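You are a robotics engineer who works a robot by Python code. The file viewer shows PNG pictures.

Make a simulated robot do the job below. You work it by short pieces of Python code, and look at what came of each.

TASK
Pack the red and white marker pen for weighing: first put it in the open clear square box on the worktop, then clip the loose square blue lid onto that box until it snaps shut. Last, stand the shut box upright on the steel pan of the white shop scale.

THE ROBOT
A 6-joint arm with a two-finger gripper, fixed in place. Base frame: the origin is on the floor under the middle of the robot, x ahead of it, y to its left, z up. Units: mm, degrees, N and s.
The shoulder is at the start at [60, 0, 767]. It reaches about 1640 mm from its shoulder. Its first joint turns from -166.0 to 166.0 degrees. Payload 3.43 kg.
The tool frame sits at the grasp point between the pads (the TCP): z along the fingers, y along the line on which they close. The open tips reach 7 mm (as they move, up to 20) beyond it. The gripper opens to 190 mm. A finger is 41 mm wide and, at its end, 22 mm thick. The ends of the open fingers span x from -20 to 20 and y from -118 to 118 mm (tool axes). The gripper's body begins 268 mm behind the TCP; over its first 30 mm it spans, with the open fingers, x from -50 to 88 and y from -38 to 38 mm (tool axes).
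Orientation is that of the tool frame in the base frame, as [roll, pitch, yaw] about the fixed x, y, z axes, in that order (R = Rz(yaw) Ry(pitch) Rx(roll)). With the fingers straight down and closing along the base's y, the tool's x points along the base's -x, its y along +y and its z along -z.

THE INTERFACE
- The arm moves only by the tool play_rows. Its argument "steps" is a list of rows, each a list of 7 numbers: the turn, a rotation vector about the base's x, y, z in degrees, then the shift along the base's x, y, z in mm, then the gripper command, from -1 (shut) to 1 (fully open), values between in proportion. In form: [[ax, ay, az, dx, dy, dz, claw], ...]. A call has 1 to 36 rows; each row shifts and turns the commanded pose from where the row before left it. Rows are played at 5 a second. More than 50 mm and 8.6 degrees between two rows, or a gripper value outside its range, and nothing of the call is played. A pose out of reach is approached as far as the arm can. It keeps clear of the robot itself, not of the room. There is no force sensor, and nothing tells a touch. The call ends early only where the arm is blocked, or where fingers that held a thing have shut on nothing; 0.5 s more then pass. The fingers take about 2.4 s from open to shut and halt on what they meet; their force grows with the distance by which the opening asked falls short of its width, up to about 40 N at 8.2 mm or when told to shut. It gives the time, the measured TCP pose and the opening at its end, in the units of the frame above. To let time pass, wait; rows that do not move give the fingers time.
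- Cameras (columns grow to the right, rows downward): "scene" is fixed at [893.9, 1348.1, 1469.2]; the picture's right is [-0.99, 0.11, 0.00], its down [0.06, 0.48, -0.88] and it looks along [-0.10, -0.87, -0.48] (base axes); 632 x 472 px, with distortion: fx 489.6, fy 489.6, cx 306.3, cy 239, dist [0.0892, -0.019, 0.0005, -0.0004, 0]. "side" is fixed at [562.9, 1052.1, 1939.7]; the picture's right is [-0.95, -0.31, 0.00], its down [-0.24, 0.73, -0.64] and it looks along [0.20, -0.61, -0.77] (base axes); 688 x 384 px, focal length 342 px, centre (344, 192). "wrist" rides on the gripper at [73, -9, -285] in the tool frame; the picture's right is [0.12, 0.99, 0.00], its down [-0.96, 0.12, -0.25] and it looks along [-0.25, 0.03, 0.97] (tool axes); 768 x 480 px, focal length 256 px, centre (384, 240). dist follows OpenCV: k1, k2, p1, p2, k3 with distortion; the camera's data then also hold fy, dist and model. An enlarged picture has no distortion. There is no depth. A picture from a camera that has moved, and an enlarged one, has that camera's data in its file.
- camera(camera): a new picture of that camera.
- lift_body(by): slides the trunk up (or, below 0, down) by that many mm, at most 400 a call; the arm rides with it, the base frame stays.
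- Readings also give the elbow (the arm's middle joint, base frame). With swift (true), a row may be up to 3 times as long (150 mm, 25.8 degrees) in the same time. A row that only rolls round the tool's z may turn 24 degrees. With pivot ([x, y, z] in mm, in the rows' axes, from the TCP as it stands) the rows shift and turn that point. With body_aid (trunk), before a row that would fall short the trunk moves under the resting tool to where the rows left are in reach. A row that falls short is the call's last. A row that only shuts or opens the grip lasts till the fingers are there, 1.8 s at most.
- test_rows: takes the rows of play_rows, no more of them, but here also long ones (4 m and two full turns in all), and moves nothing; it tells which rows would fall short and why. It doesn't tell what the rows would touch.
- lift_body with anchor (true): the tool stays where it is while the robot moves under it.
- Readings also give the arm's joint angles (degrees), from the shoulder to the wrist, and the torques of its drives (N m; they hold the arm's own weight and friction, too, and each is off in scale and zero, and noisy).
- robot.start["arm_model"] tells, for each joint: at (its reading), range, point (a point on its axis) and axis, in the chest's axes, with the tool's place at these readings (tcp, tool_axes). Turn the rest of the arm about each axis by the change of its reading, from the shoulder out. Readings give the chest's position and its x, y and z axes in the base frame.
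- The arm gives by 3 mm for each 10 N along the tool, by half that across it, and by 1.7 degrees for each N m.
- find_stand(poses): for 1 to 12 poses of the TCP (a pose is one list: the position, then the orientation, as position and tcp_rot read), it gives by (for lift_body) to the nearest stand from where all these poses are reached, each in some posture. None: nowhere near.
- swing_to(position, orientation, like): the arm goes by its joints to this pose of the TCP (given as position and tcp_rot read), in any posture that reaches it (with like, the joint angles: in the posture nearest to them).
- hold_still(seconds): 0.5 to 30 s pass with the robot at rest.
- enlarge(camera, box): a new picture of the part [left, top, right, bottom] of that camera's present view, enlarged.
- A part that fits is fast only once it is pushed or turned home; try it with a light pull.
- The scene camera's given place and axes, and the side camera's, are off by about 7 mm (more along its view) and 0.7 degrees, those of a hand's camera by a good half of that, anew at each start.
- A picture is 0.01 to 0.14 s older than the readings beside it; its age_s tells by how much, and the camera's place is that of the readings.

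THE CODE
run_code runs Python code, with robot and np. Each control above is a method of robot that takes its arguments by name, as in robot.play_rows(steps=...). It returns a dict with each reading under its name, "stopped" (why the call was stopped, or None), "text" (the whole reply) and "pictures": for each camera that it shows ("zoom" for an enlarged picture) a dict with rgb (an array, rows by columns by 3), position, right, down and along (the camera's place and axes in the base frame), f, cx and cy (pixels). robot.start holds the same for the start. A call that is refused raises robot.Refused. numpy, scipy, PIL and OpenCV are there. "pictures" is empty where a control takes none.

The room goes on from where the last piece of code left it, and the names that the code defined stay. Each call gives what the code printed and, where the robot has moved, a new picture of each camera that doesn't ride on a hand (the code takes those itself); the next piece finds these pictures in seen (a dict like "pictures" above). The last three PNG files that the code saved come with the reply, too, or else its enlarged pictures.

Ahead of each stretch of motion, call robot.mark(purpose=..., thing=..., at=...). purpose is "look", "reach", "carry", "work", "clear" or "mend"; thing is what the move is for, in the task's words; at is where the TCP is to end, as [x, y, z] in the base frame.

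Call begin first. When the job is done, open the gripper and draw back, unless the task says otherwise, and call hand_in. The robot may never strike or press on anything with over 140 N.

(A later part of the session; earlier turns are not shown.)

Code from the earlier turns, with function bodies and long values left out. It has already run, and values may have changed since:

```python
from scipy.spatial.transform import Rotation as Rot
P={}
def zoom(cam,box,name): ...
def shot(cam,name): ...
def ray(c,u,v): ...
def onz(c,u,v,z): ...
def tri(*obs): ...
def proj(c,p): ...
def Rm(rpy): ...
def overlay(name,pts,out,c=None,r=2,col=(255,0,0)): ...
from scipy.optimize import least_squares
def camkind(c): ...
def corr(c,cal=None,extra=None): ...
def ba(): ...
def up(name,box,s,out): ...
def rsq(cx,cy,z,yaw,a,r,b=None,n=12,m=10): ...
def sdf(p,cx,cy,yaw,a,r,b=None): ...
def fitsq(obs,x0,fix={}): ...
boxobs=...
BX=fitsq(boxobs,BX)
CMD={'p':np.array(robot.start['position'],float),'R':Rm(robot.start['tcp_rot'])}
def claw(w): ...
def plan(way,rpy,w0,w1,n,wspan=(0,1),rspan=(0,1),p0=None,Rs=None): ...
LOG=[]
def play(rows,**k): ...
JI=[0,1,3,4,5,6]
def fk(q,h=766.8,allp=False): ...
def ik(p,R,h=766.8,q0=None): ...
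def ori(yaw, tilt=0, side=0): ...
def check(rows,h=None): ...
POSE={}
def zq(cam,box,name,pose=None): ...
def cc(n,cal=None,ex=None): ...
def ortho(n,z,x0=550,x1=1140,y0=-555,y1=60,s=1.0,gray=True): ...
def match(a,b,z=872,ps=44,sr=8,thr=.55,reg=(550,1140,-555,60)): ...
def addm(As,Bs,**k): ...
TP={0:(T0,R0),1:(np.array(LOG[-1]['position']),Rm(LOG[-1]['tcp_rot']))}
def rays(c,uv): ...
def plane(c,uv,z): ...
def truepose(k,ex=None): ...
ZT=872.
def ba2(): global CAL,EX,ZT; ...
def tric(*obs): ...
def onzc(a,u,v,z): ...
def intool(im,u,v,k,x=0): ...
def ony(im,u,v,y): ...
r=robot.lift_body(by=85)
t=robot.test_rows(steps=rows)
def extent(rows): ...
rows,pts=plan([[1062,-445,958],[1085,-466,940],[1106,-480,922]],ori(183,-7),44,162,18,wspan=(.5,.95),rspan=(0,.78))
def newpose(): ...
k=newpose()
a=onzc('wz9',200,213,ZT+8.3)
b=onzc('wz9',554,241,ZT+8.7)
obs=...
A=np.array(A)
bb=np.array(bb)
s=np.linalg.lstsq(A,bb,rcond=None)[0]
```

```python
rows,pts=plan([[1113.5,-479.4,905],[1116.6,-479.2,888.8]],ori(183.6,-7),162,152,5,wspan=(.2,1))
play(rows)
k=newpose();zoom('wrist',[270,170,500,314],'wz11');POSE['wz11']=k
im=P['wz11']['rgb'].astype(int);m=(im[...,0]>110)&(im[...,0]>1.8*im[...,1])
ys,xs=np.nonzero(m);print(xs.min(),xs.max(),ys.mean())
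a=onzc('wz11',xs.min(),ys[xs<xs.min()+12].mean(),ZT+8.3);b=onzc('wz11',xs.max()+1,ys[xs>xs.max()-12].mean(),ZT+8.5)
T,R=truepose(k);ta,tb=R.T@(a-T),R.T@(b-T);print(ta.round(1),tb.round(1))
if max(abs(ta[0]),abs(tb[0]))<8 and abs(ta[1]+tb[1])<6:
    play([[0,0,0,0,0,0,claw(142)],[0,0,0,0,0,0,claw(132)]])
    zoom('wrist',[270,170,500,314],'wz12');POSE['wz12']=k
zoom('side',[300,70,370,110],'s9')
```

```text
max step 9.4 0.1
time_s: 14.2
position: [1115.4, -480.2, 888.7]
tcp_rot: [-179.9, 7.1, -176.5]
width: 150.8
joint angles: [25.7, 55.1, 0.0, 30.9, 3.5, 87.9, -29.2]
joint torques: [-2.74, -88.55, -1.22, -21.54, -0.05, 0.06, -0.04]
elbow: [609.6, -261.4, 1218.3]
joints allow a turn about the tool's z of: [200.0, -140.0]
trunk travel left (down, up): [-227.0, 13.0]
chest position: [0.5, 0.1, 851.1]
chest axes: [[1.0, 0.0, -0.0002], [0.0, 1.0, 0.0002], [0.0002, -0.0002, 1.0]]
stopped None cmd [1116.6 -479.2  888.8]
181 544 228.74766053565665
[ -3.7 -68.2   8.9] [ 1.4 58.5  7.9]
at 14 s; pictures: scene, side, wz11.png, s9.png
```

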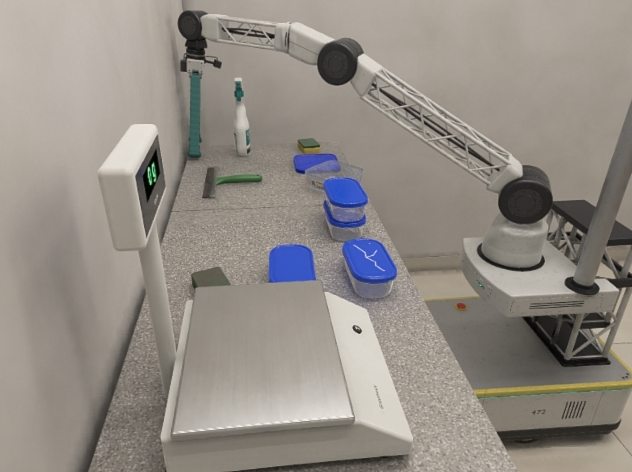

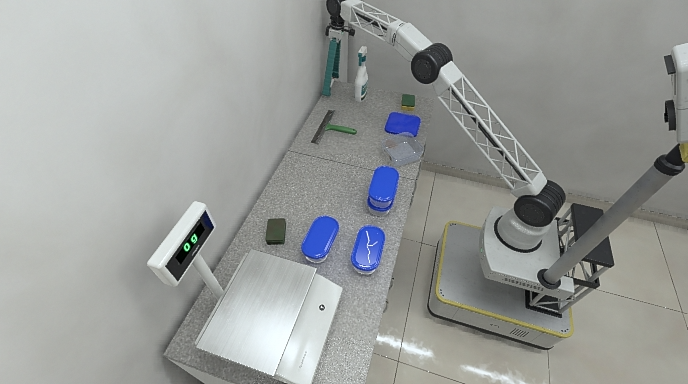

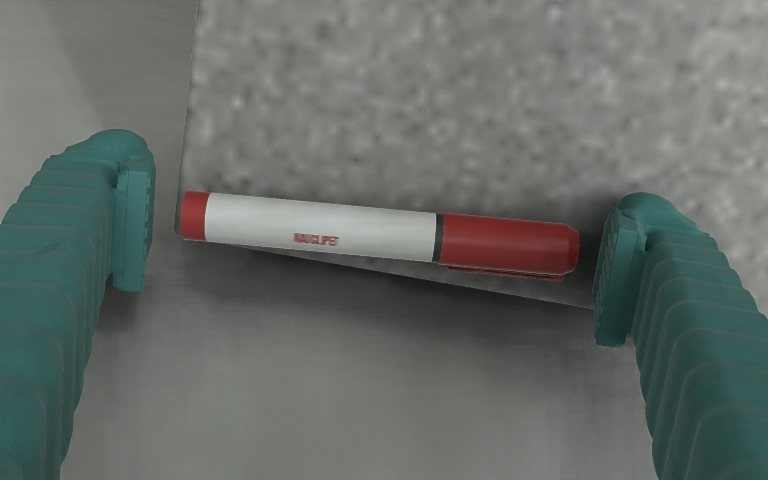

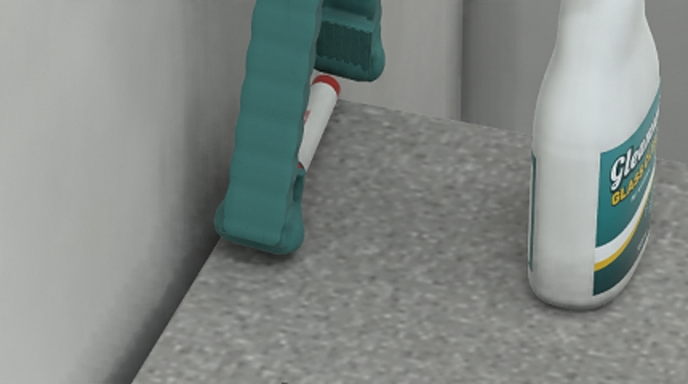

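```python
play([[0,0,0,0,0,0,claw(132)]])
k=newpose();zoom('wrist',[270,170,500,314],'wz12');POSE['wz12']=k
zoom('side',[300,70,370,110],'s9')
```

```text
time_s: 14.7
position: [1115.8, -477.9, 888.1]
tcp_rot: [-179.9, 7.1, -176.5]
width: 134.8
joint angles: [25.7, 55.2, 0.0, 30.6, 3.5, 88.1, -29.2]
joint torques: [-2.69, -87.61, -1.91, -21.73, 0.04, 0.09, -0.06]
elbow: [608.9, -262.1, 1215.8]
joints allow a turn about the tool's z of: [200.0, -140.0]
trunk travel left (down, up): [-227.0, 13.0]
chest position: [0.5, 0.1, 851.2]
chest axes: [[1.0, 0.0, -0.0001], [0.0, 1.0, 0.0002], [0.0001, -0.0002, 1.0]]
stopped None cmd [1116.6 -479.2  888.8]
at 15 s; pictures: scene, side, wz12.png, s9.png
```

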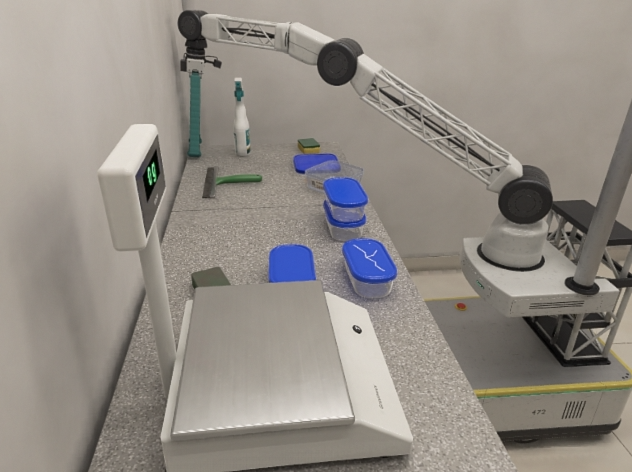

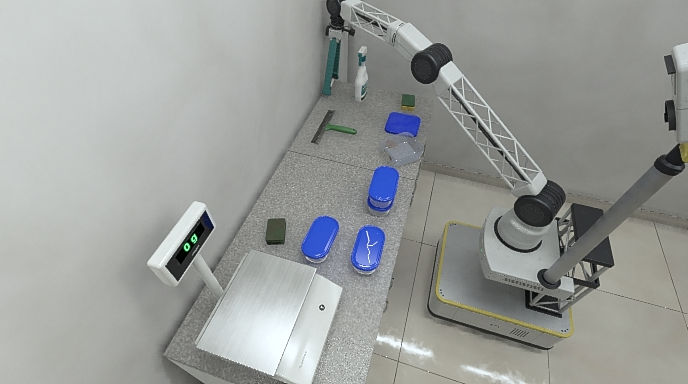

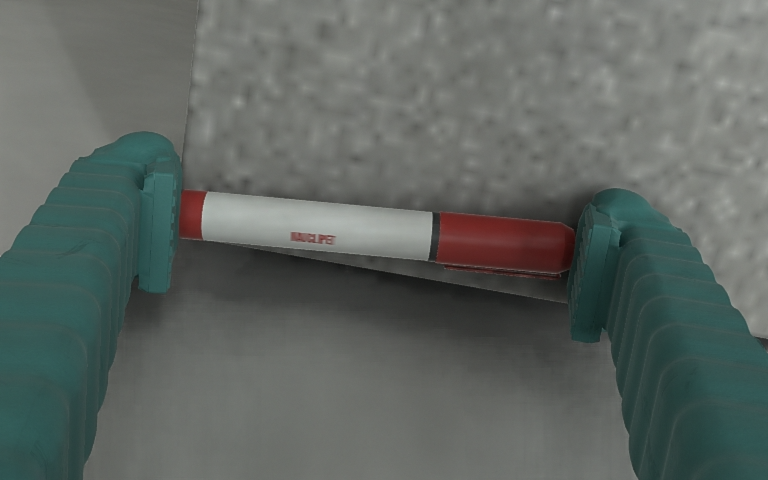

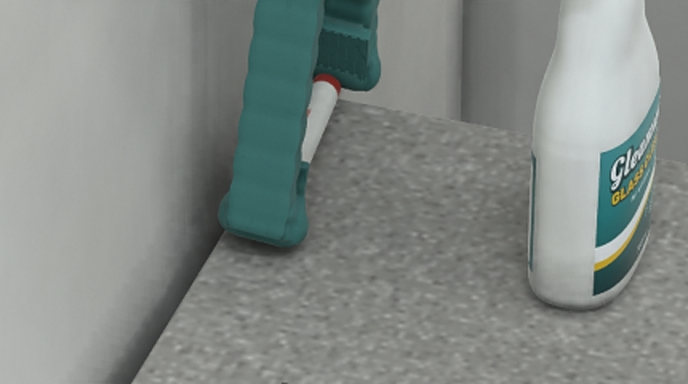

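```python
robot.mark(purpose='mend',thing='red and white marker pen',at=[830,-262,888])
rows,pts=plan([[1110,-470,896],[1085,-420,912]],ori(182,-6),132,132,6)
play(rows)
k=newpose();zoom('wrist',[270,170,500,314],'wz13');POSE['wz13']=k
zoom('side',[300,70,380,115],'s9')
```

```text
max step 16.0 0.4
time_s: 16.6
position: [1084.4, -419.8, 913.9]
tcp_rot: [179.9, 5.8, -177.9]
width: 134.8
joint angles: [23.3, 47.7, 0.0, 43.9, 2.6, 83.2, -25.5]
joint torques: [-2.42, -80.82, -1.58, -21.75, -0.03, 0.11, -0.15]
elbow: [570.8, -220.7, 1291.5]
joints allow a turn about the tool's z of: [190.0, -140.0]
trunk travel left (down, up): [-227.0, 13.0]
chest position: [0.5, 0.2, 851.2]
chest axes: [[1.0, -0.0001, -0.0001], [0.0001, 1.0, 0.0001], [0.0001, -0.0001, 1.0]]
stopped None cmd [1085. -420.  912.]
at 17 s; pictures: scene, side, wz13.png, s9.png
```

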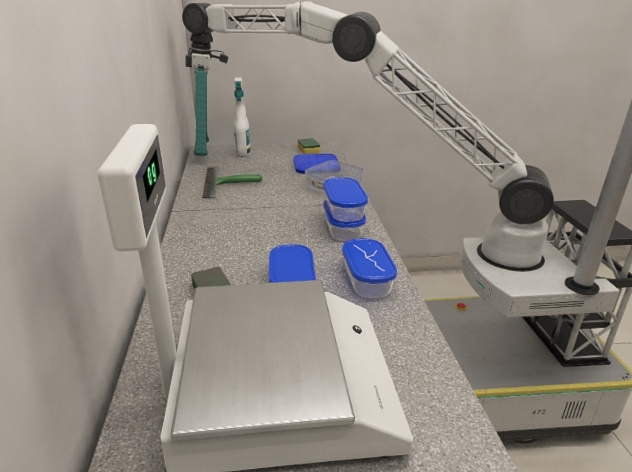

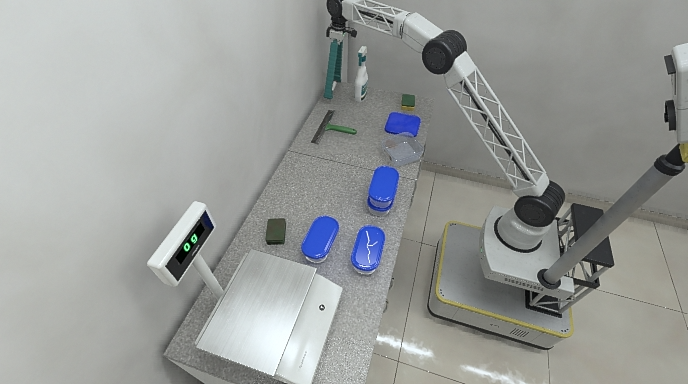

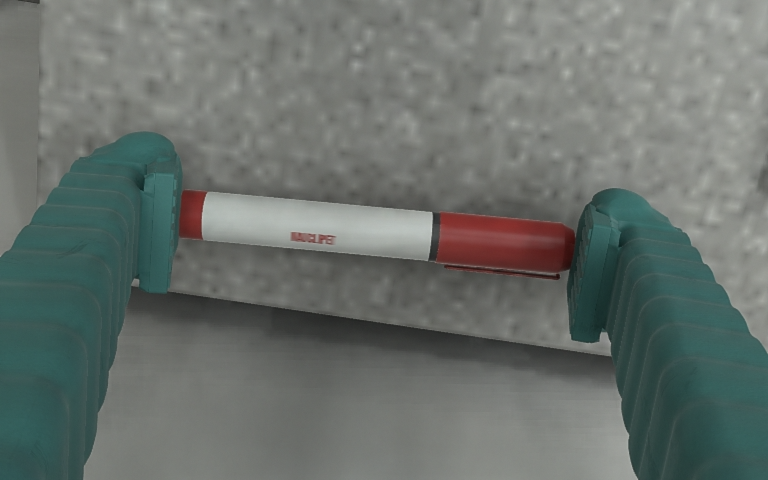

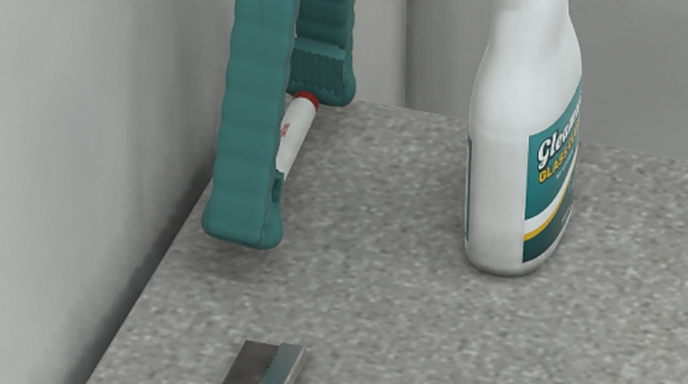

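```python
print('handle end',tric(('w1',285,63),('z3',456,314)),'blade',onzc('w1',377,184,885))
rows,pts=plan([[1055,-320,935],[1000,-255,938],[900,-250,932],[848,-262,908],[835,-265,888.6]],ori(176.5,0),132,132,14)
t=robot.test_rows(steps=rows);print(t['text']);print(pts.round())
if 'short' not in t['text']:
    play(rows)
    k=newpose();shot('wrist','w5');POSE['w5']=k
    zoom('wrist',[270,170,500,314],'wz14');POSE['wz14']=k
    zoom('scene',[225,135,325,210],'s10')
```

```text
handle end (array([ 888.1, -151.7,  894.7]), [0.3, 0.3]) blade [1020.4 -276.2  885. ]
max step 39.8 0.7
every row is in reach
[[1085. -420.  912.]
 [1084. -409.  915.]
 [1081. -391.  921.]
 [1074. -368.  927.]
 [1064. -341.  932.]
 [1051. -313.  935.]
 [1031. -279.  937.]
 [1004. -256.  938.]
 [ 971. -252.  937.]
 [ 934. -251.  935.]
 [ 900. -250.  932.]
 [ 872. -255.  924.]
 [ 852. -261.  911.]
 [ 840. -264.  899.]
 [ 835. -265.  889.]]
time_s: 19.8
position: [834.4, -265.1, 889.9]
tcp_rot: [-179.9, 0.0, 176.3]
width: 134.8
joint angles: [18.9, 24.2, 0.0, 90.6, 0.0, 65.2, -15.3]
joint torques: [-2.87, -58.06, -1.88, -20.9, -0.18, 0.21, -0.08]
elbow: [378.8, -106.2, 1477.8]
joints allow a turn about the tool's z of: [180.0, -150.0]
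trunk travel left (down, up): [-227.0, 13.0]
chest position: [0.6, 0.2, 851.2]
chest axes: [[1.0, 0.0, -0.0002], [0.0, 1.0, 0.0001], [0.0002, -0.0001, 1.0]]
stopped None cmd [ 835.  -265.   888.6]
at 20 s; pictures: scene, side, w5.png, wz14.png, s10.png
```

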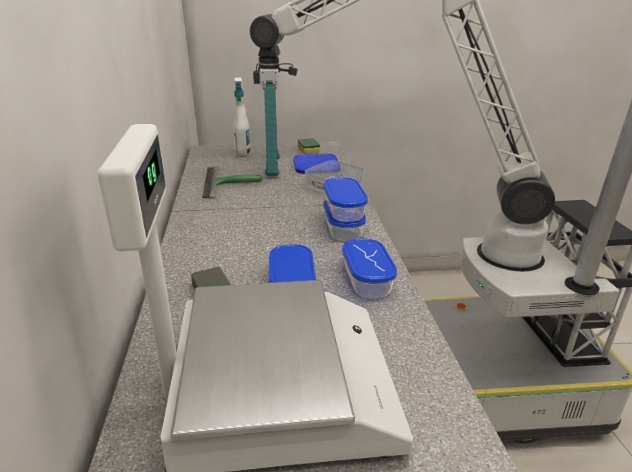

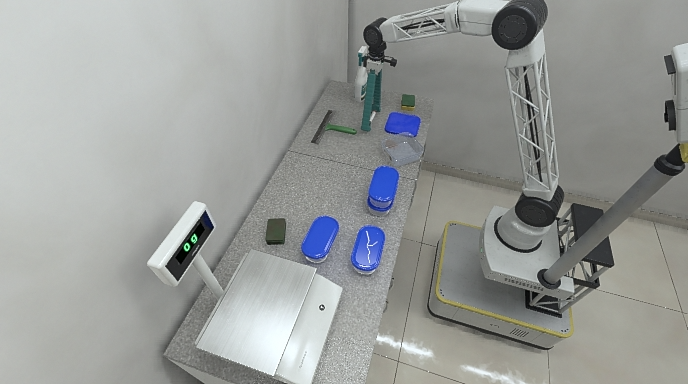

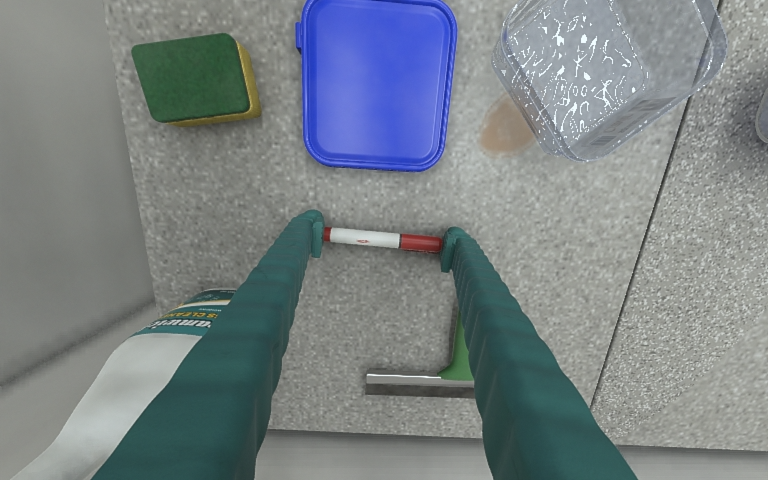

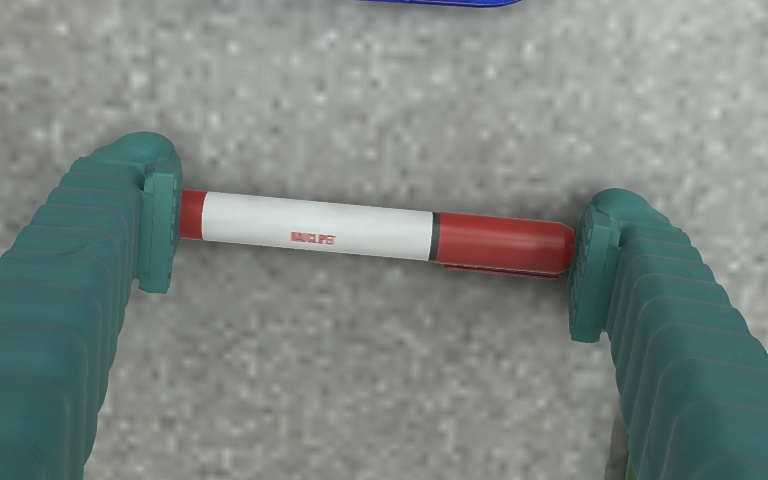

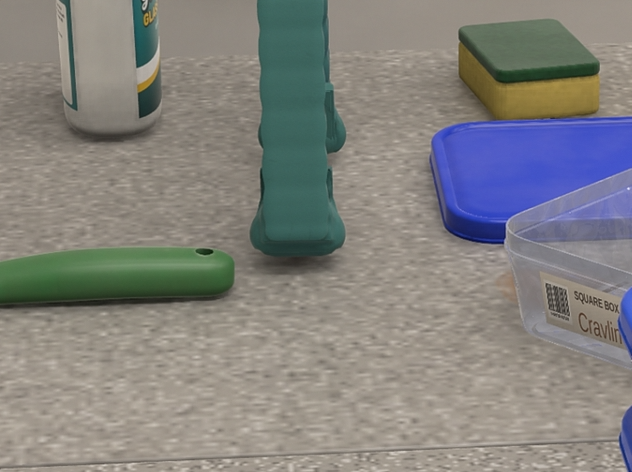

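```python
K5=k
for i,b in enumerate([[130,100,386,260],[440,120,696,280],[520,270,768,425]]): zq('wrist',b,f't5_{i}',k)
zoom('wrist',[235,0,525,182],'l5');POSE['l5']=k
zoom('wrist',[470,0,750,175],'b5');POSE['b5']=k
addm(['w0','t1_2','t1_3','t1_0','t2_0'],['t5_0','t5_1','wz14'])
addm(['t2_1','t2_2'],['wz9','wz11'])
ba2()
for kk in TP: print(kk,TP[kk][0],truepose(kk)[0].round(1))
```

```text
w0 t5_0 7 [ 0.4 -1.5] [0.  0.2]
w0 wz14 4 [ 0.6 -1.2] [0.2 0.1]
t1_2 t5_0 5 [ 0.5 -1.4] [0.  0.1]
t1_3 wz14 5 [ 0.8 -1.2] [0.1 0.1]
t2_0 wz14 2 [ 0.7 -1.2] [0.1 0. ]
cost 97.7 697 
 [[ 0.36 -2.46 -6.78  0.24 -0.28 -0.28]
 [ 1.91 -1.16  3.93  0.08  0.62  0.13]
 [-0.3   0.24  6.71  0.08  0.03 -0.05]] [107.5  -5.5 872.   18.3  86.7 -38.   28.4 -30.4] sd zt 2.74
{0: array([ 0.3 ,  0.63, -0.11,  0.01,  0.03,  0.01]), 1: array([ 0.94, -0.17,  0.4 , -0.06,  0.02,  0.03]), 2: array([-0.32, -0.79, -0.08,  0.01, -0.01, -0.02]), 3: array([-0., -0.,  0.,  0., -0., -0.]), 4: array([ 0.,  0.,  0.,  0., -0.,  0.]), 5: array([ 0.,  0.,  0., -0., -0., -0.]), 6: array([ 0.,  0.,  0., -0., -0., -0.]), 7: array([-0.31,  0.49, -0.25,  0.01,  0.02,  0.04])}
backc [1136.8 -549.3  871.8]; frontc [ 558.  -550.6  871.9]; sq [1056.9 -276.8  880.7]; cap [1037.5 -352.3  882.6]; noz [ 937.  -385.9 1131.3]; pan1 [1011.9  600.   972.9]; pan2 [784.  601.1 973.1]; pan3 [783.6 914.7 972.7]; pan4 [1011.6  914.5  972.8]; T [733.8 699.6 936.9]; 
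0 [ 551.8 -500.7 1192.4] [ 551.9 -500.  1192.2]
1 [1039.9 -332.2  969.7] [1040.8 -332.6  970.2]
2 [1038.5 -422.7  892.1] [1038.2 -423.4  892. ]
3 [1105.7 -480.1  922.4] [1105.7 -480.1  922.4]
4 [1115.4 -480.2  888.7] [1115.4 -480.2  888.7]
5 [1115.8 -477.9  888.1] [1115.8 -477.9  888.1]
6 [1084.4 -419.8  913.9] [1084.4 -419.8  913.9]
7 [ 834.4 -265.1  889.9] [ 834.  -264.5  889.6]
at 20 s; pictures: l5.png, b5.png
```

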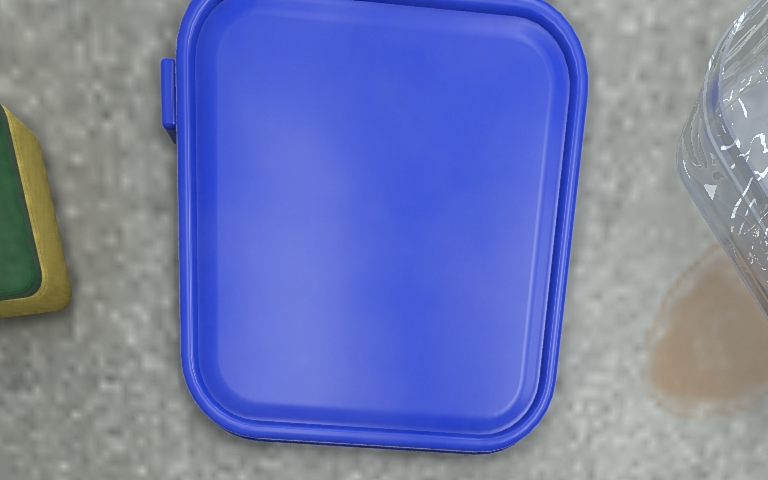

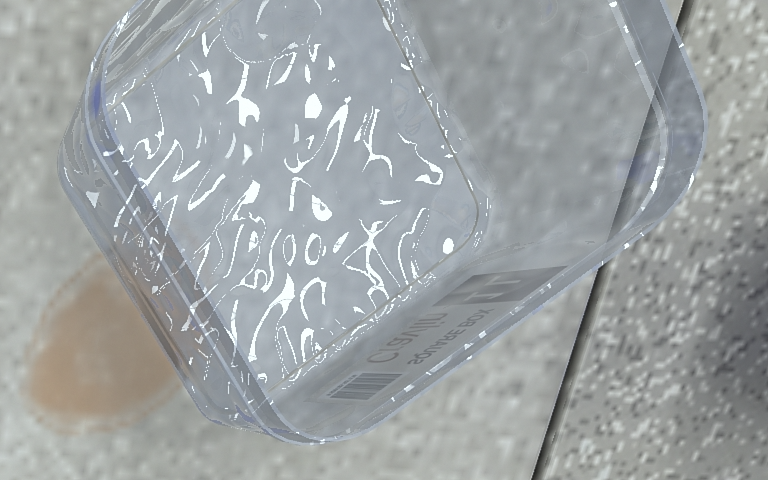

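```python
robot.mark(purpose='mend',thing='red and white marker pen',at=[836,-266,892])
rows0=[[0,0,0,0,0,0,claw(149)],[0,0,0,0,0,12,claw(149)],[0,0,0,0,0,16,claw(149)]]
rows,pts=plan([[835,-266,928],[836,-266,918]],ori(88),149,44,10,wspan=(0,.8),rspan=(0,1),p0=CMD['p']+[0,0,28])
rows=rows0+rows
t=robot.test_rows(steps=rows);print(t['text'])
if 'short' not in t['text']:
    play(rows)
    k=newpose();shot('wrist','w6');POSE['w6']=k
    zoom('wrist',[270,170,500,314],'wz15');POSE['wz15']=k
    zoom('scene',[225,135,325,210],'s10')
```

```text
max step 3.1 11.0
every row is in reach
Traceback (most recent call last):
  File "code27", line 8, in <module>
    play(rows)
    ~~~~^^^^^^
  File "code10", line 32, in play
    r=robot.play_rows(steps=rows,**k)
Refused: row 6 steps farther than a row can; nothing moved
at 20 s; pictures: scene, side
```

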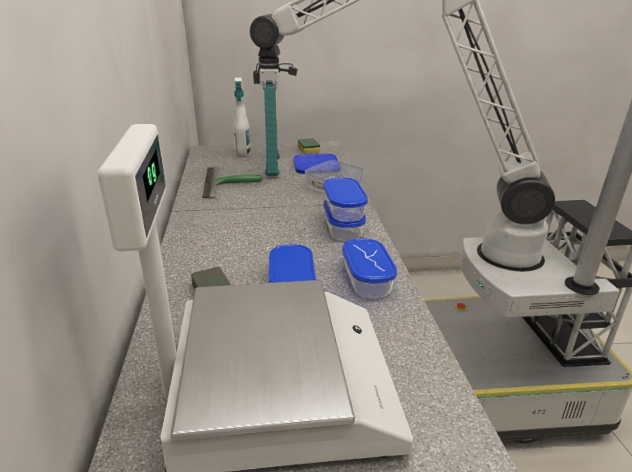

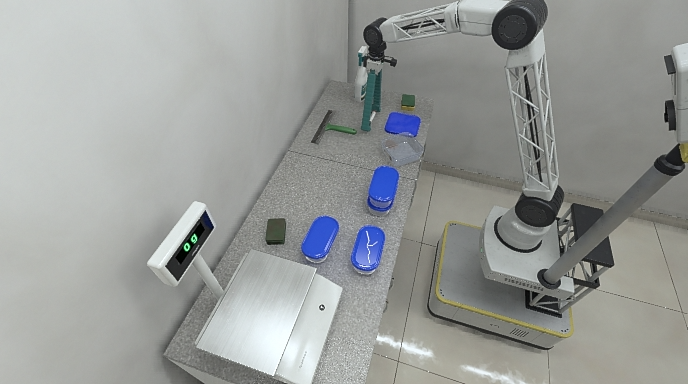

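```python
rows0=[[0,0,0,0,0,0,claw(149)],[0,0,0,0,0,13,claw(149)],[0,0,0,0,0,17,claw(149)]]
rows,pts=plan([[835,-266,927],[836,-266,917]],ori(88),149,44,13,wspan=(0,.7),rspan=(0,1),p0=CMD['p']+[0,0,30])
rows=rows0+rows
play(rows)
k=newpose();shot('wrist','w6');POSE['w6']=k
zoom('wrist',[270,170,500,314],'wz15');POSE['wz15']=k
zoom('scene',[225,135,325,210],'s10')
```

```text
max step 2.1 8.5
time_s: 23.8
position: [833.5, -268.0, 919.0]
tcp_rot: [-179.7, 0.1, 87.8]
width: 44.0
joint angles: [18.9, 23.7, 0.0, 88.2, -0.2, 68.4, 73.3]
joint torques: [-2.39, -56.29, -1.59, -20.4, -0.05, 0.21, -0.07]
elbow: [369.3, -104.8, 1481.2]
joints allow a turn about the tool's z of: [100.0, -240.0]
trunk travel left (down, up): [-227.0, 13.0]
chest position: [0.5, 0.2, 851.2]
chest axes: [[1.0, 0.0, -0.0001], [0.0, 1.0, 0.0001], [0.0001, -0.0001, 1.0]]
stopped None cmd [ 836. -266.  917.]
at 24 s; pictures: scene, side, w6.png, wz15.png, s10.png
```

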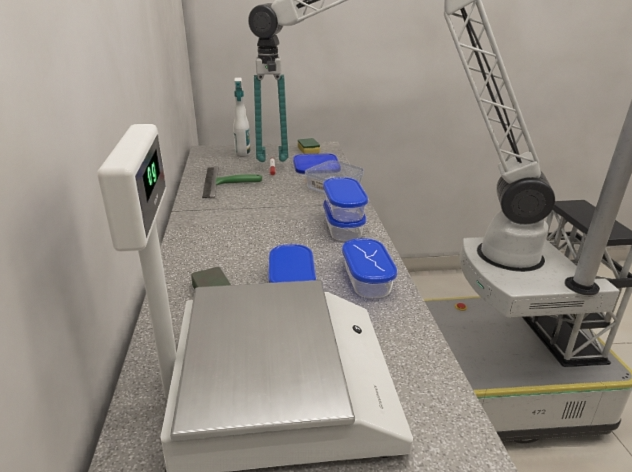

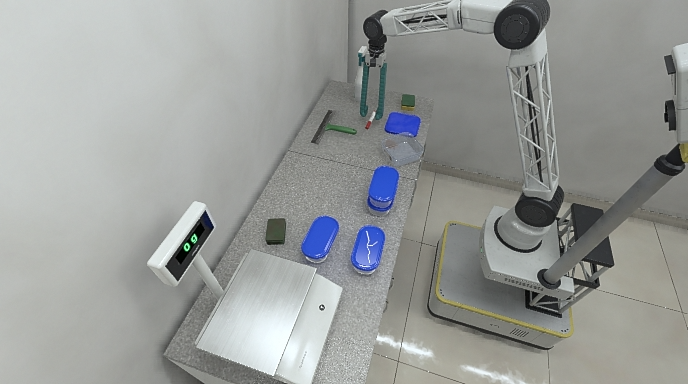

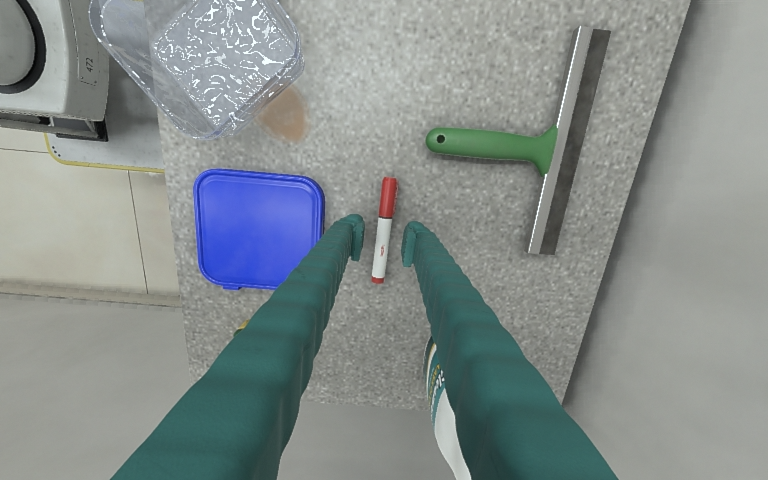

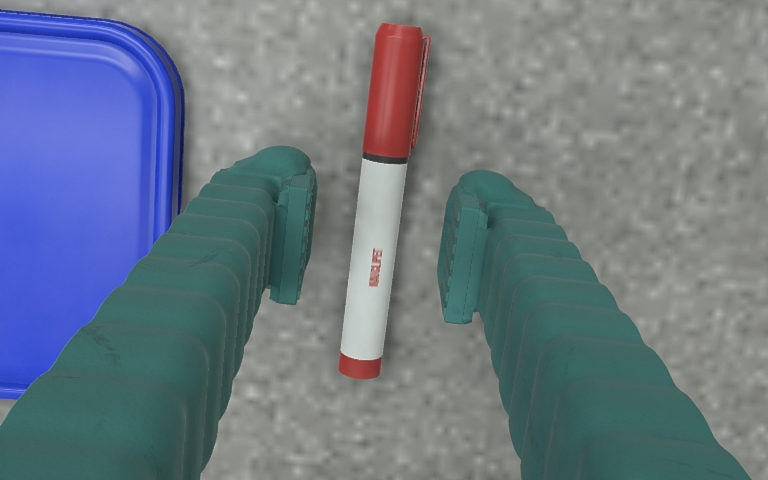

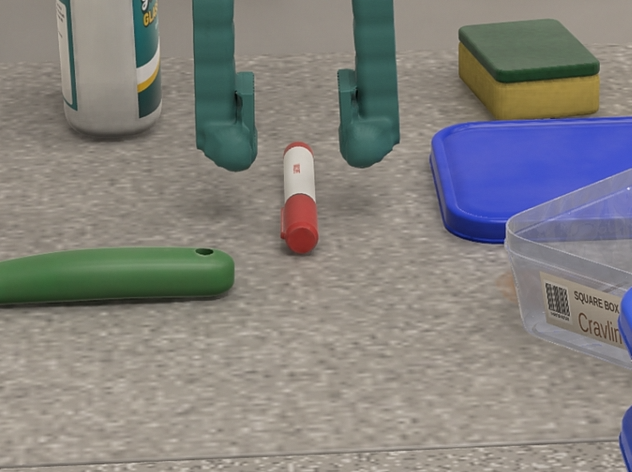

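```python
K6=k
for i,b in enumerate([[290,0,546,160],[420,150,676,310]]): zq('wrist',b,f't6_{i}',k)
zoom('wrist',[150,155,380,299],'l6');POSE['l6']=k
zoom('wrist',[75,0,325,156],'b6');POSE['b6']=k
addm(['t1_1','t1_3','t5_1','t2_1'],['t6_0','t6_1','wz15'])
ba2()
print(truepose(k)[0],fk(np.array(LOG[-1]['joint angles'])[JI],851.2)[0])
a=onzc('wz15',400,27,ZT+8.3);b=onzc('wz15',360,369,ZT+8.3);print(a,b,(a+b)/2,np.degrees(np.arctan2(*(a-b)[1::-1])))
```

```text
t1_1 t6_1 2 [-0.5 -0.1] [0. 0.]
t1_1 wz15 2 [-0.5 -0.2] [0. 0.]
t1_3 t6_1 5 [1.2 0. ] [2.5 0.3]
t1_3 wz15 2 [-0.5 -0.1] [0. 0.]
t5_1 t6_0 4 [-0.8  0.4] [0.2 0.1]
t2_1 t6_1 2 [-0.5 -0.4] [0. 0.]
cost 131.5 737 
 [[ 0.6  -2.63 -6.65  0.24 -0.28 -0.28]
 [ 2.11 -1.21  3.93  0.08  0.63  0.12]
 [-0.27  0.07  6.67  0.06  0.03 -0.06]] [107.5  -5.6 872.2  18.3  86.8 -37.7  28.4 -30.1] sd zt 2.76
{0: array([0.34, 0.67, 0.  , 0.01, 0.05, 0.01]), 1: array([ 0.7 , -0.32,  0.57, -0.04,  0.02,  0.02]), 2: array([-0.51, -0.82,  0.02,  0.01,  0.01, -0.03]), 3: array([-0., -0.,  0.,  0., -0.,  0.]), 4: array([ 0.,  0., -0., -0., -0.,  0.]), 5: array([ 0., -0., -0.,  0., -0.,  0.]), 6: array([ 0.,  0., -0., -0., -0.,  0.]), 7: array([-0.42,  0.41, -0.01,  0.03,  0.02,  0.03]), 8: array([ 0.51,  0.25, -0.67, -0.05,  0.01,  0.02])}
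backc [1136.5 -549.2  872. ]; frontc [ 557.8 -550.6  872.1]; sq [1056.7 -276.7  880.9]; cap [1037.3 -352.2  882.8]; noz [ 936.8 -385.8 1131.5]; pan1 [1011.7  599.9  973.1]; pan2 [783.7 601.1 973.3]; pan3 [783.4 914.6 972.9]; pan4 [1011.3  914.4  973. ]; T [733.6 699.5 937.1]; 
[ 834.01318977 -267.98880825  918.39392631] [ 834.94038594 -266.32365629  918.19063062]
[ 836.4 -198.7  880.5] [ 832.6 -332.5  880.5] [ 834.5 -265.6  880.5] 88.37320289846296
at 24 s; pictures: l6.png, b6.png
```

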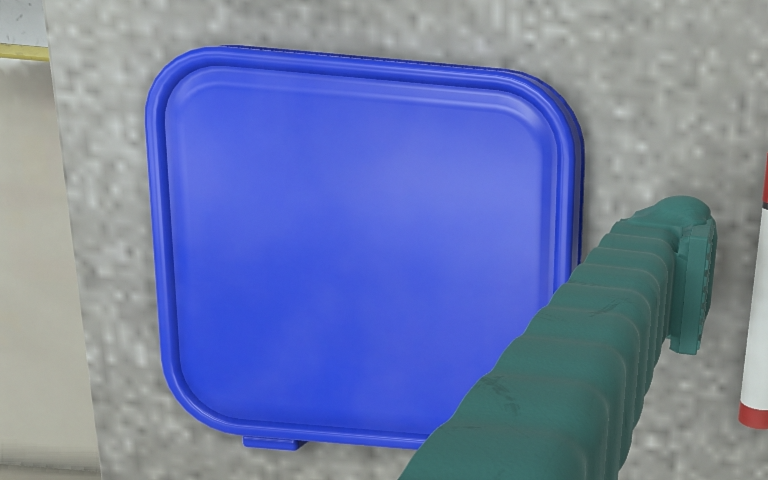

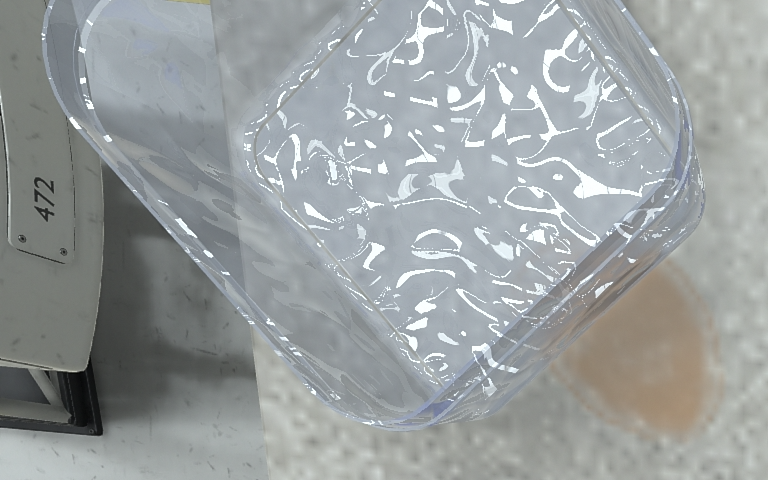

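```python
CMD['p']=truepose(k)[0].copy()
robot.mark(purpose='reach',thing='red and white marker pen',at=[834.5,-266.5,892.5])
rows,pts=plan([[834.5,-266.8,892.6]],ori(88.4),44,34,4)
play(rows)
k=newpose();zoom('wrist',[270,160,500,304],'wz16');POSE['wz16']=k
im=P['wz16']['rgb'].astype(int);m=(im[...,0]>70)&(im[...,0]>1.8*im[...,1]);ys,xs=np.nonzero(m)
T,R=truepose(k);a=R.T@(onzc('wz16',xs[ys>ys.max()-15].mean(),ys.max()-8,ZT+8.3)-T);print('tail in tool',a)
if abs(a[1])<4 and abs(a[0]+66)<8:
    play([[0,0,0,0,0,0,claw(9)]])
    k=newpose();zoom('wrist',[270,160,500,304],'wz17');POSE['wz17']=k
zoom('scene',[240,145,310,197],'s10')
```

```text
max step 8.3 0.1
time_s: 25.1
position: [835.4, -263.9, 892.7]
tcp_rot: [179.9, 0.2, 88.5]
width: 33.9
joint angles: [18.7, 24.1, 0.0, 90.5, -0.2, 65.2, 72.8]
joint torques: [-2.5, -56.0, -2.29, -20.32, -0.01, 0.22, -0.15]
elbow: [375.3, -107.3, 1477.9]
joints allow a turn about the tool's z of: [100.0, -240.0]
trunk travel left (down, up): [-227.0, 13.0]
chest position: [0.5, 0.2, 851.2]
chest axes: [[1.0, 0.0, -0.0001], [0.0, 1.0, 0.0], [0.0001, 0.0, 1.0]]
stopped None cmd [ 834.5 -266.8  892.6]
tail in tool [-69.13802153  -2.21151319  12.43757166]
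time_s: 26.2
position: [835.5, -263.9, 892.4]
tcp_rot: [179.9, 0.2, 88.5]
width: 15.0
joint angles: [18.8, 24.1, 0.0, 90.5, -0.1, 65.2, 72.8]
joint torques: [-2.46, -56.07, -1.76, -20.54, -0.11, 0.22, -0.05]
elbow: [374.7, -107.8, 1479.5]
joints allow a turn about the tool's z of: [100.0, -240.0]
trunk travel left (down, up): [-227.0, 13.0]
chest position: [0.5, 0.2, 851.2]
chest axes: [[1.0, 0.0, -0.0001], [0.0, 1.0, 0.0001], [0.0001, -0.0001, 1.0]]
stopped None cmd [ 834.5 -266.8  892.6]
at 26 s; pictures: scene, side, wz16.png, wz17.png, s10.png
```

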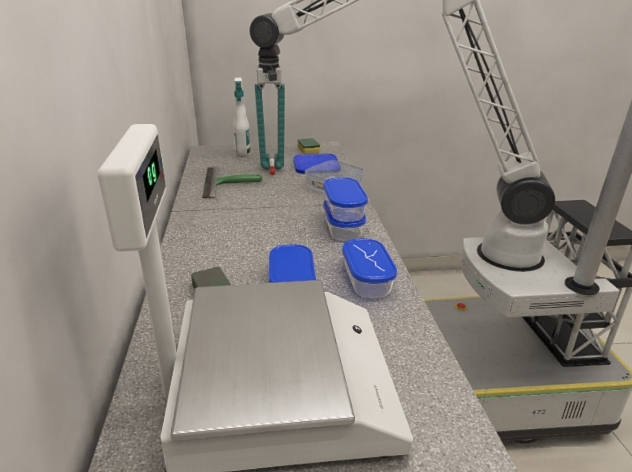

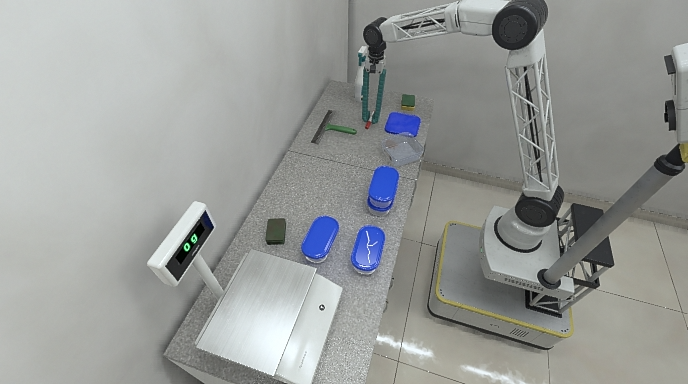

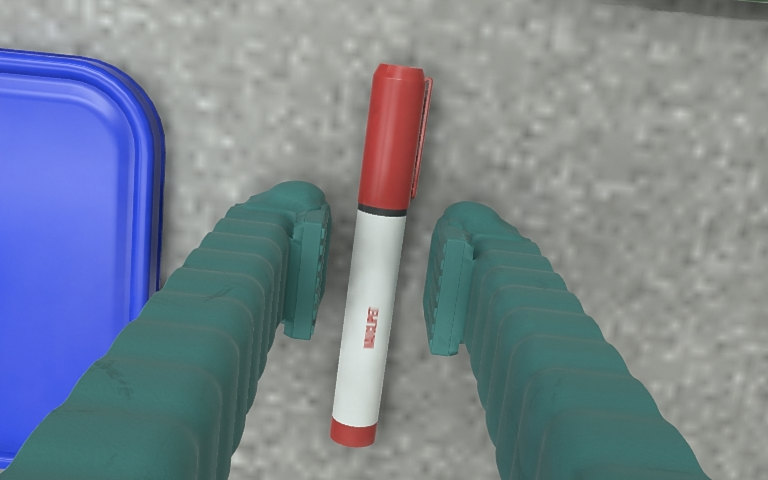

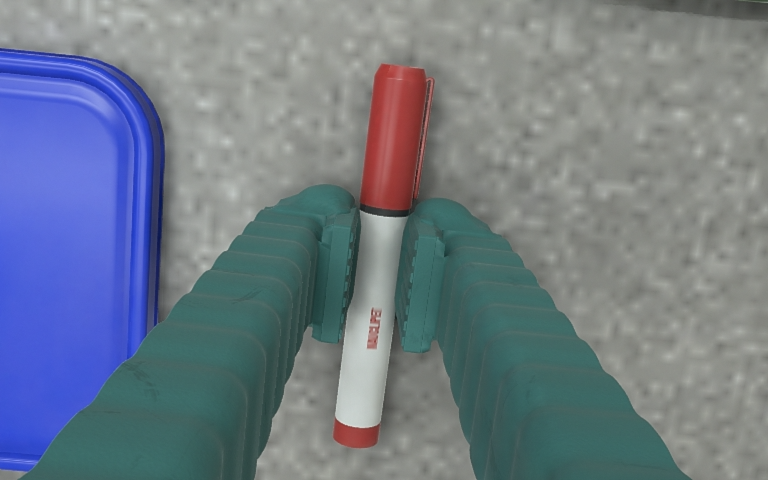

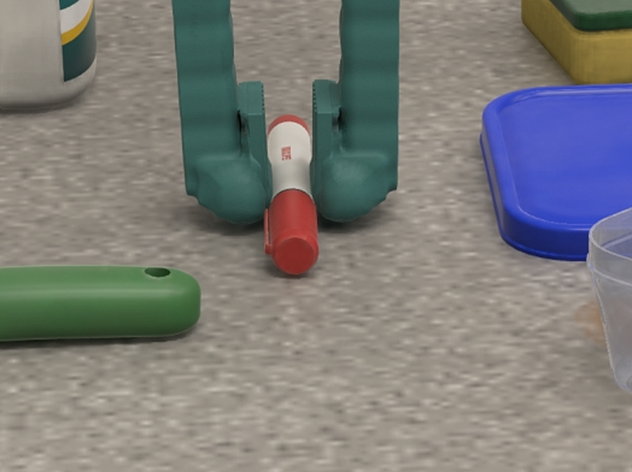

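```python
def fitsq(obs,x0,fix={}):
    rs=[ray(cc(im),u,v) for im,pts in obs.items() for u,v in pts]
    O=np.array([r[0] for r in rs]);D=np.array([r[1] for r in rs])
    def res(x):
        p=O+D*((x[2]-O[:,2])/D[:,2])[:,None]
        return np.r_[sdf(p,x[0],x[1],x[3],x[4],x[5])*np.abs(D[:,2]),[(x[k]-v)*100 for k,v in fix.items()]]
    s=least_squares(res,x0,loss='soft_l1',f_scale=.5)
    print(s.x.round(2),'rms',np.sqrt(np.mean(s.fun**2)).round(2));return s.x
boxobs['b6']=[(43,30),(52,95),(75,130),(150,215),(250,325),(320,400),(380,430)]
boxobs['b5']=[(707,110),(686,45),(695,185),(640,240),(560,299),(450,375),(380,425),(320,445)]
BX=fitsq(boxobs,BX)
CMD['p']=np.array([835.8,-264.5,892.0])
robot.mark(purpose='carry',thing='red and white marker pen',at=[float(BX[0]),float(BX[1]),896])
rows,pts=plan([[826,-254,925],[770,-200,968],[690,-122,975],[BX[0],BX[1]+2,955]],ori(87.3),9,9,12)
t=robot.test_rows(steps=rows);print(t['text'])
if 'short' not in t['text']:
    play(rows)
    k=newpose();shot('wrist','w7');POSE['w7']=k
    zoom('wrist',[230,130,540,324],'b7');POSE['b7']=k
    zoom('side',[362,125,452,176],'s11')
```

```text
[648.4  -84.92 927.57  41.77 148.09  29.12] rms 1.16
max step 34.2 0.1
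every row is in reach
time_s: 29.1
position: [648.7, -83.7, 955.0]
tcp_rot: [-179.9, -0.2, 87.6]
width: 15.0
joint angles: [8.3, 5.3, 0.0, 110.6, 0.3, 64.1, 84.1]
joint torques: [-2.14, -31.56, -1.64, -20.92, -0.18, 0.25, -0.05]
elbow: [171.5, -18.2, 1550.9]
joints allow a turn about the tool's z of: [80.0, -250.0]
trunk travel left (down, up): [-227.0, 13.0]
chest position: [0.5, 0.3, 851.2]
chest axes: [[1.0, 0.0, -0.0001], [0.0, 1.0, 0.0], [0.0001, 0.0, 1.0]]
stopped None cmd [648.4 -82.9 955. ]
at 29 s; pictures: scene, side, w7.png, b7.png, s11.png
```

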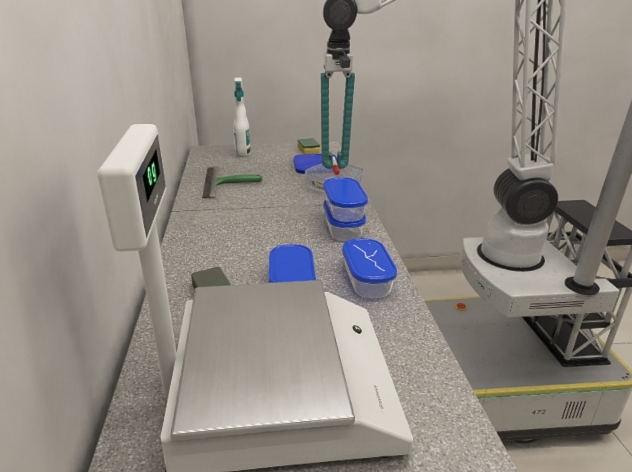

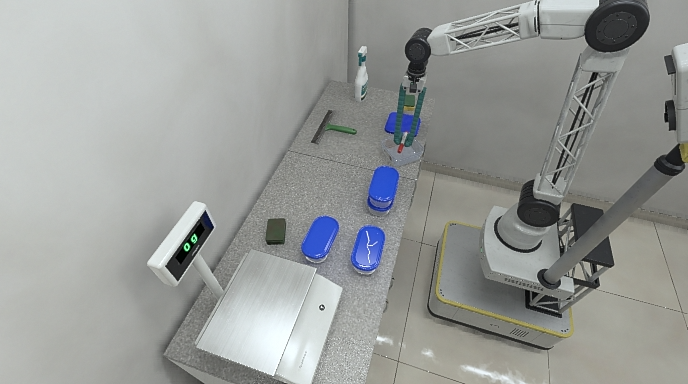

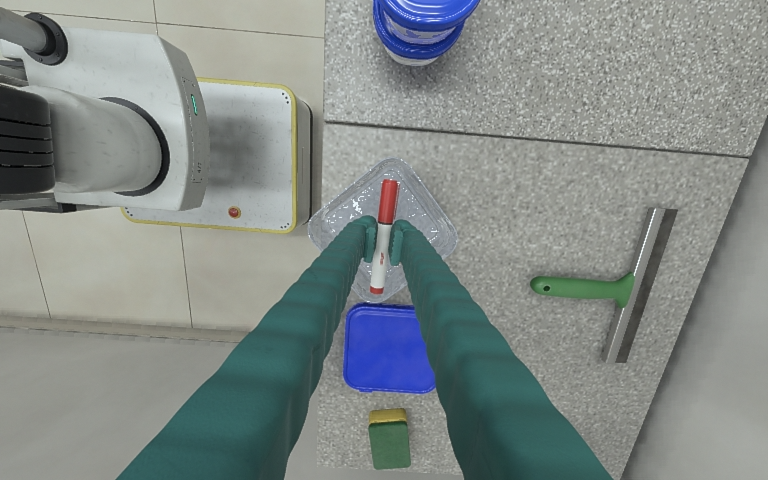

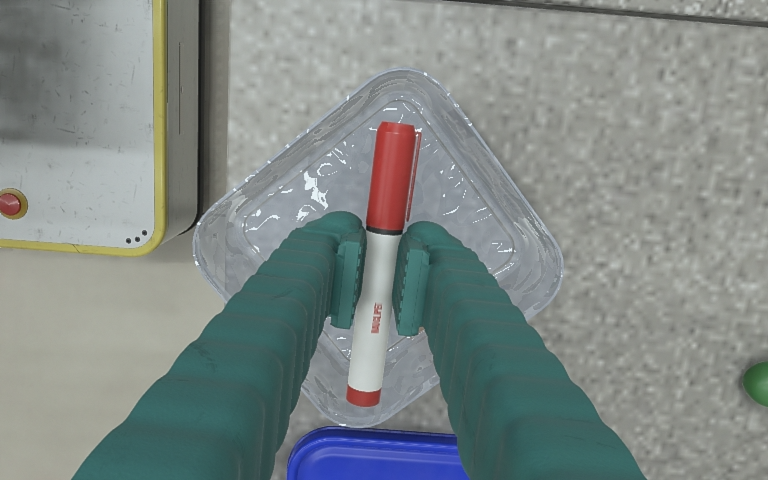

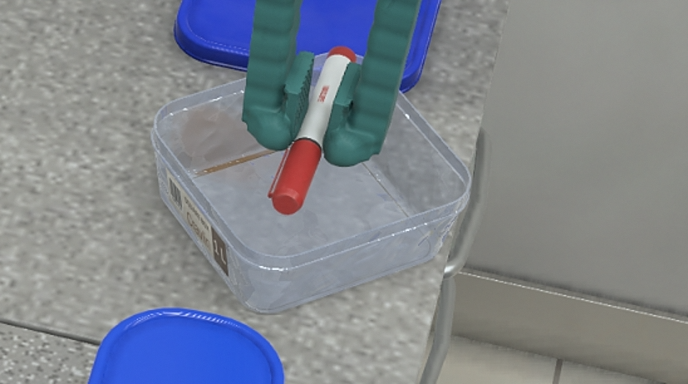

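```python
K7=k
for i,b in enumerate([[430,130,686,290],[450,270,706,430]]): zq('wrist',b,f't7_{i}',k)
addm(['t1_1','t1_3','t5_1','t6_0','t6_1'],['t7_0','t7_1'])
ba2()
print(truepose(k)[0])
zoom('wrist',[295,150,475,262],'b7a');POSE['b7a']=k
zoom('wrist',[305,285,485,397],'l7');POSE['l7']=k
boxobs['b7']=[(405,68),(370,79),(300,137),(230,193),(200,219),(193,247),(210,283),(440,85),(490,152),(540,219),(563,262),(550,303),(310,402),(352,427),(390,417),(430,390)]
BX=fitsq(boxobs,BX)
BXw=fitsq({n:boxobs[n] for n in('b5','b6','b7')},BX)
print([onzc('b7',u,v,875) for u,v in[(397,100),(243,222),(515,255)]])
overlay('b7',rsq(*BXw),'o1.png',c=cc('b7'),r=1)
T,R=truepose(k);print(R.T@(onzc('b7',398,124,T[2]-12)-T),R.T@(onzc('b7',363,399,T[2]-12)-T))
```

```text
t1_1 t7_1 4 [-0.9  0.8] [2.2 0.5]
t1_3 t7_1 7 [-0.7  0.7] [2.4 0.9]
t5_1 t7_0 10 [-1.2  0.2] [0.2 0.2]
t6_0 t7_0 8 [-1.5  0.5] [0.3 0.1]
t6_1 t7_1 11 [-2.   1.4] [2.  0.8]
cost 277.6 835 
 [[ 1.03 -2.48 -7.31  0.24 -0.29 -0.29]
 [ 2.34 -0.95  3.17  0.08  0.62  0.12]
 [-0.14 -0.15  6.34  0.02  0.01 -0.09]] [107.7  -5.8 872.3  18.3  87.  -37.6  28.4 -30. ] sd zt 2.74
{0: array([ 0.35,  0.64, -0.06,  0.02,  0.09, -0.01]), 1: array([ 0.49, -0.41,  0.48,  0.01,  0.01,  0.01]), 2: array([-0.69, -0.71, -0.07,  0.02, -0.01, -0.03]), 3: array([-0.,  0., -0., -0., -0.,  0.]), 4: array([-0., -0., -0.,  0.,  0.,  0.]), 5: array([-0.,  0.,  0., -0., -0., -0.]), 6: array([ 0., -0.,  0.,  0.,  0.,  0.]), 7: array([-0.5 ,  0.6 , -0.31,  0.02,  0.03,  0.02]), 8: array([ 0.76,  0.25, -0.97, -0.04,  0.08,  0.05]), 9: array([ 0.,  0.,  0.,  0., -0.,  0.]), 10: array([ 0.,  0., -0., -0.,  0., -0.]), 11: array([ 0.38,  0.32,  1.03, -0.12, -0.01,  0.05])}
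backc [1136.5 -549.   872.1]; frontc [ 557.6 -550.5  872.1]; sq [1056.6 -276.5  881. ]; cap [1037.2 -352.   882.9]; noz [ 936.7 -385.6 1131.6]; pan1 [1011.4  600.5  973.2]; pan2 [783.4 601.6 973.4]; pan3 [783.  915.2 972.9]; pan4 [1011.  915.  973.]; T [733.3 700.  937.1]; 
[649.1910668  -83.97925141 956.18684288]
[648.21 -84.77 927.66  41.9  147.66  28.79] rms 1.29
[648.66 -85.27 928.91  41.77 148.22  30.08] rms 1.48
[array([651.2,  -5.6, 875. ]), array([568.6, -79.9, 875. ]), array([726.9, -87. , 875. ])]
[66.58511045 -0.80514739 12.07890519] [-67.8519429   -1.39282106  11.89634932]
at 29 s; pictures: b7a.png, l7.png, o1.png
```

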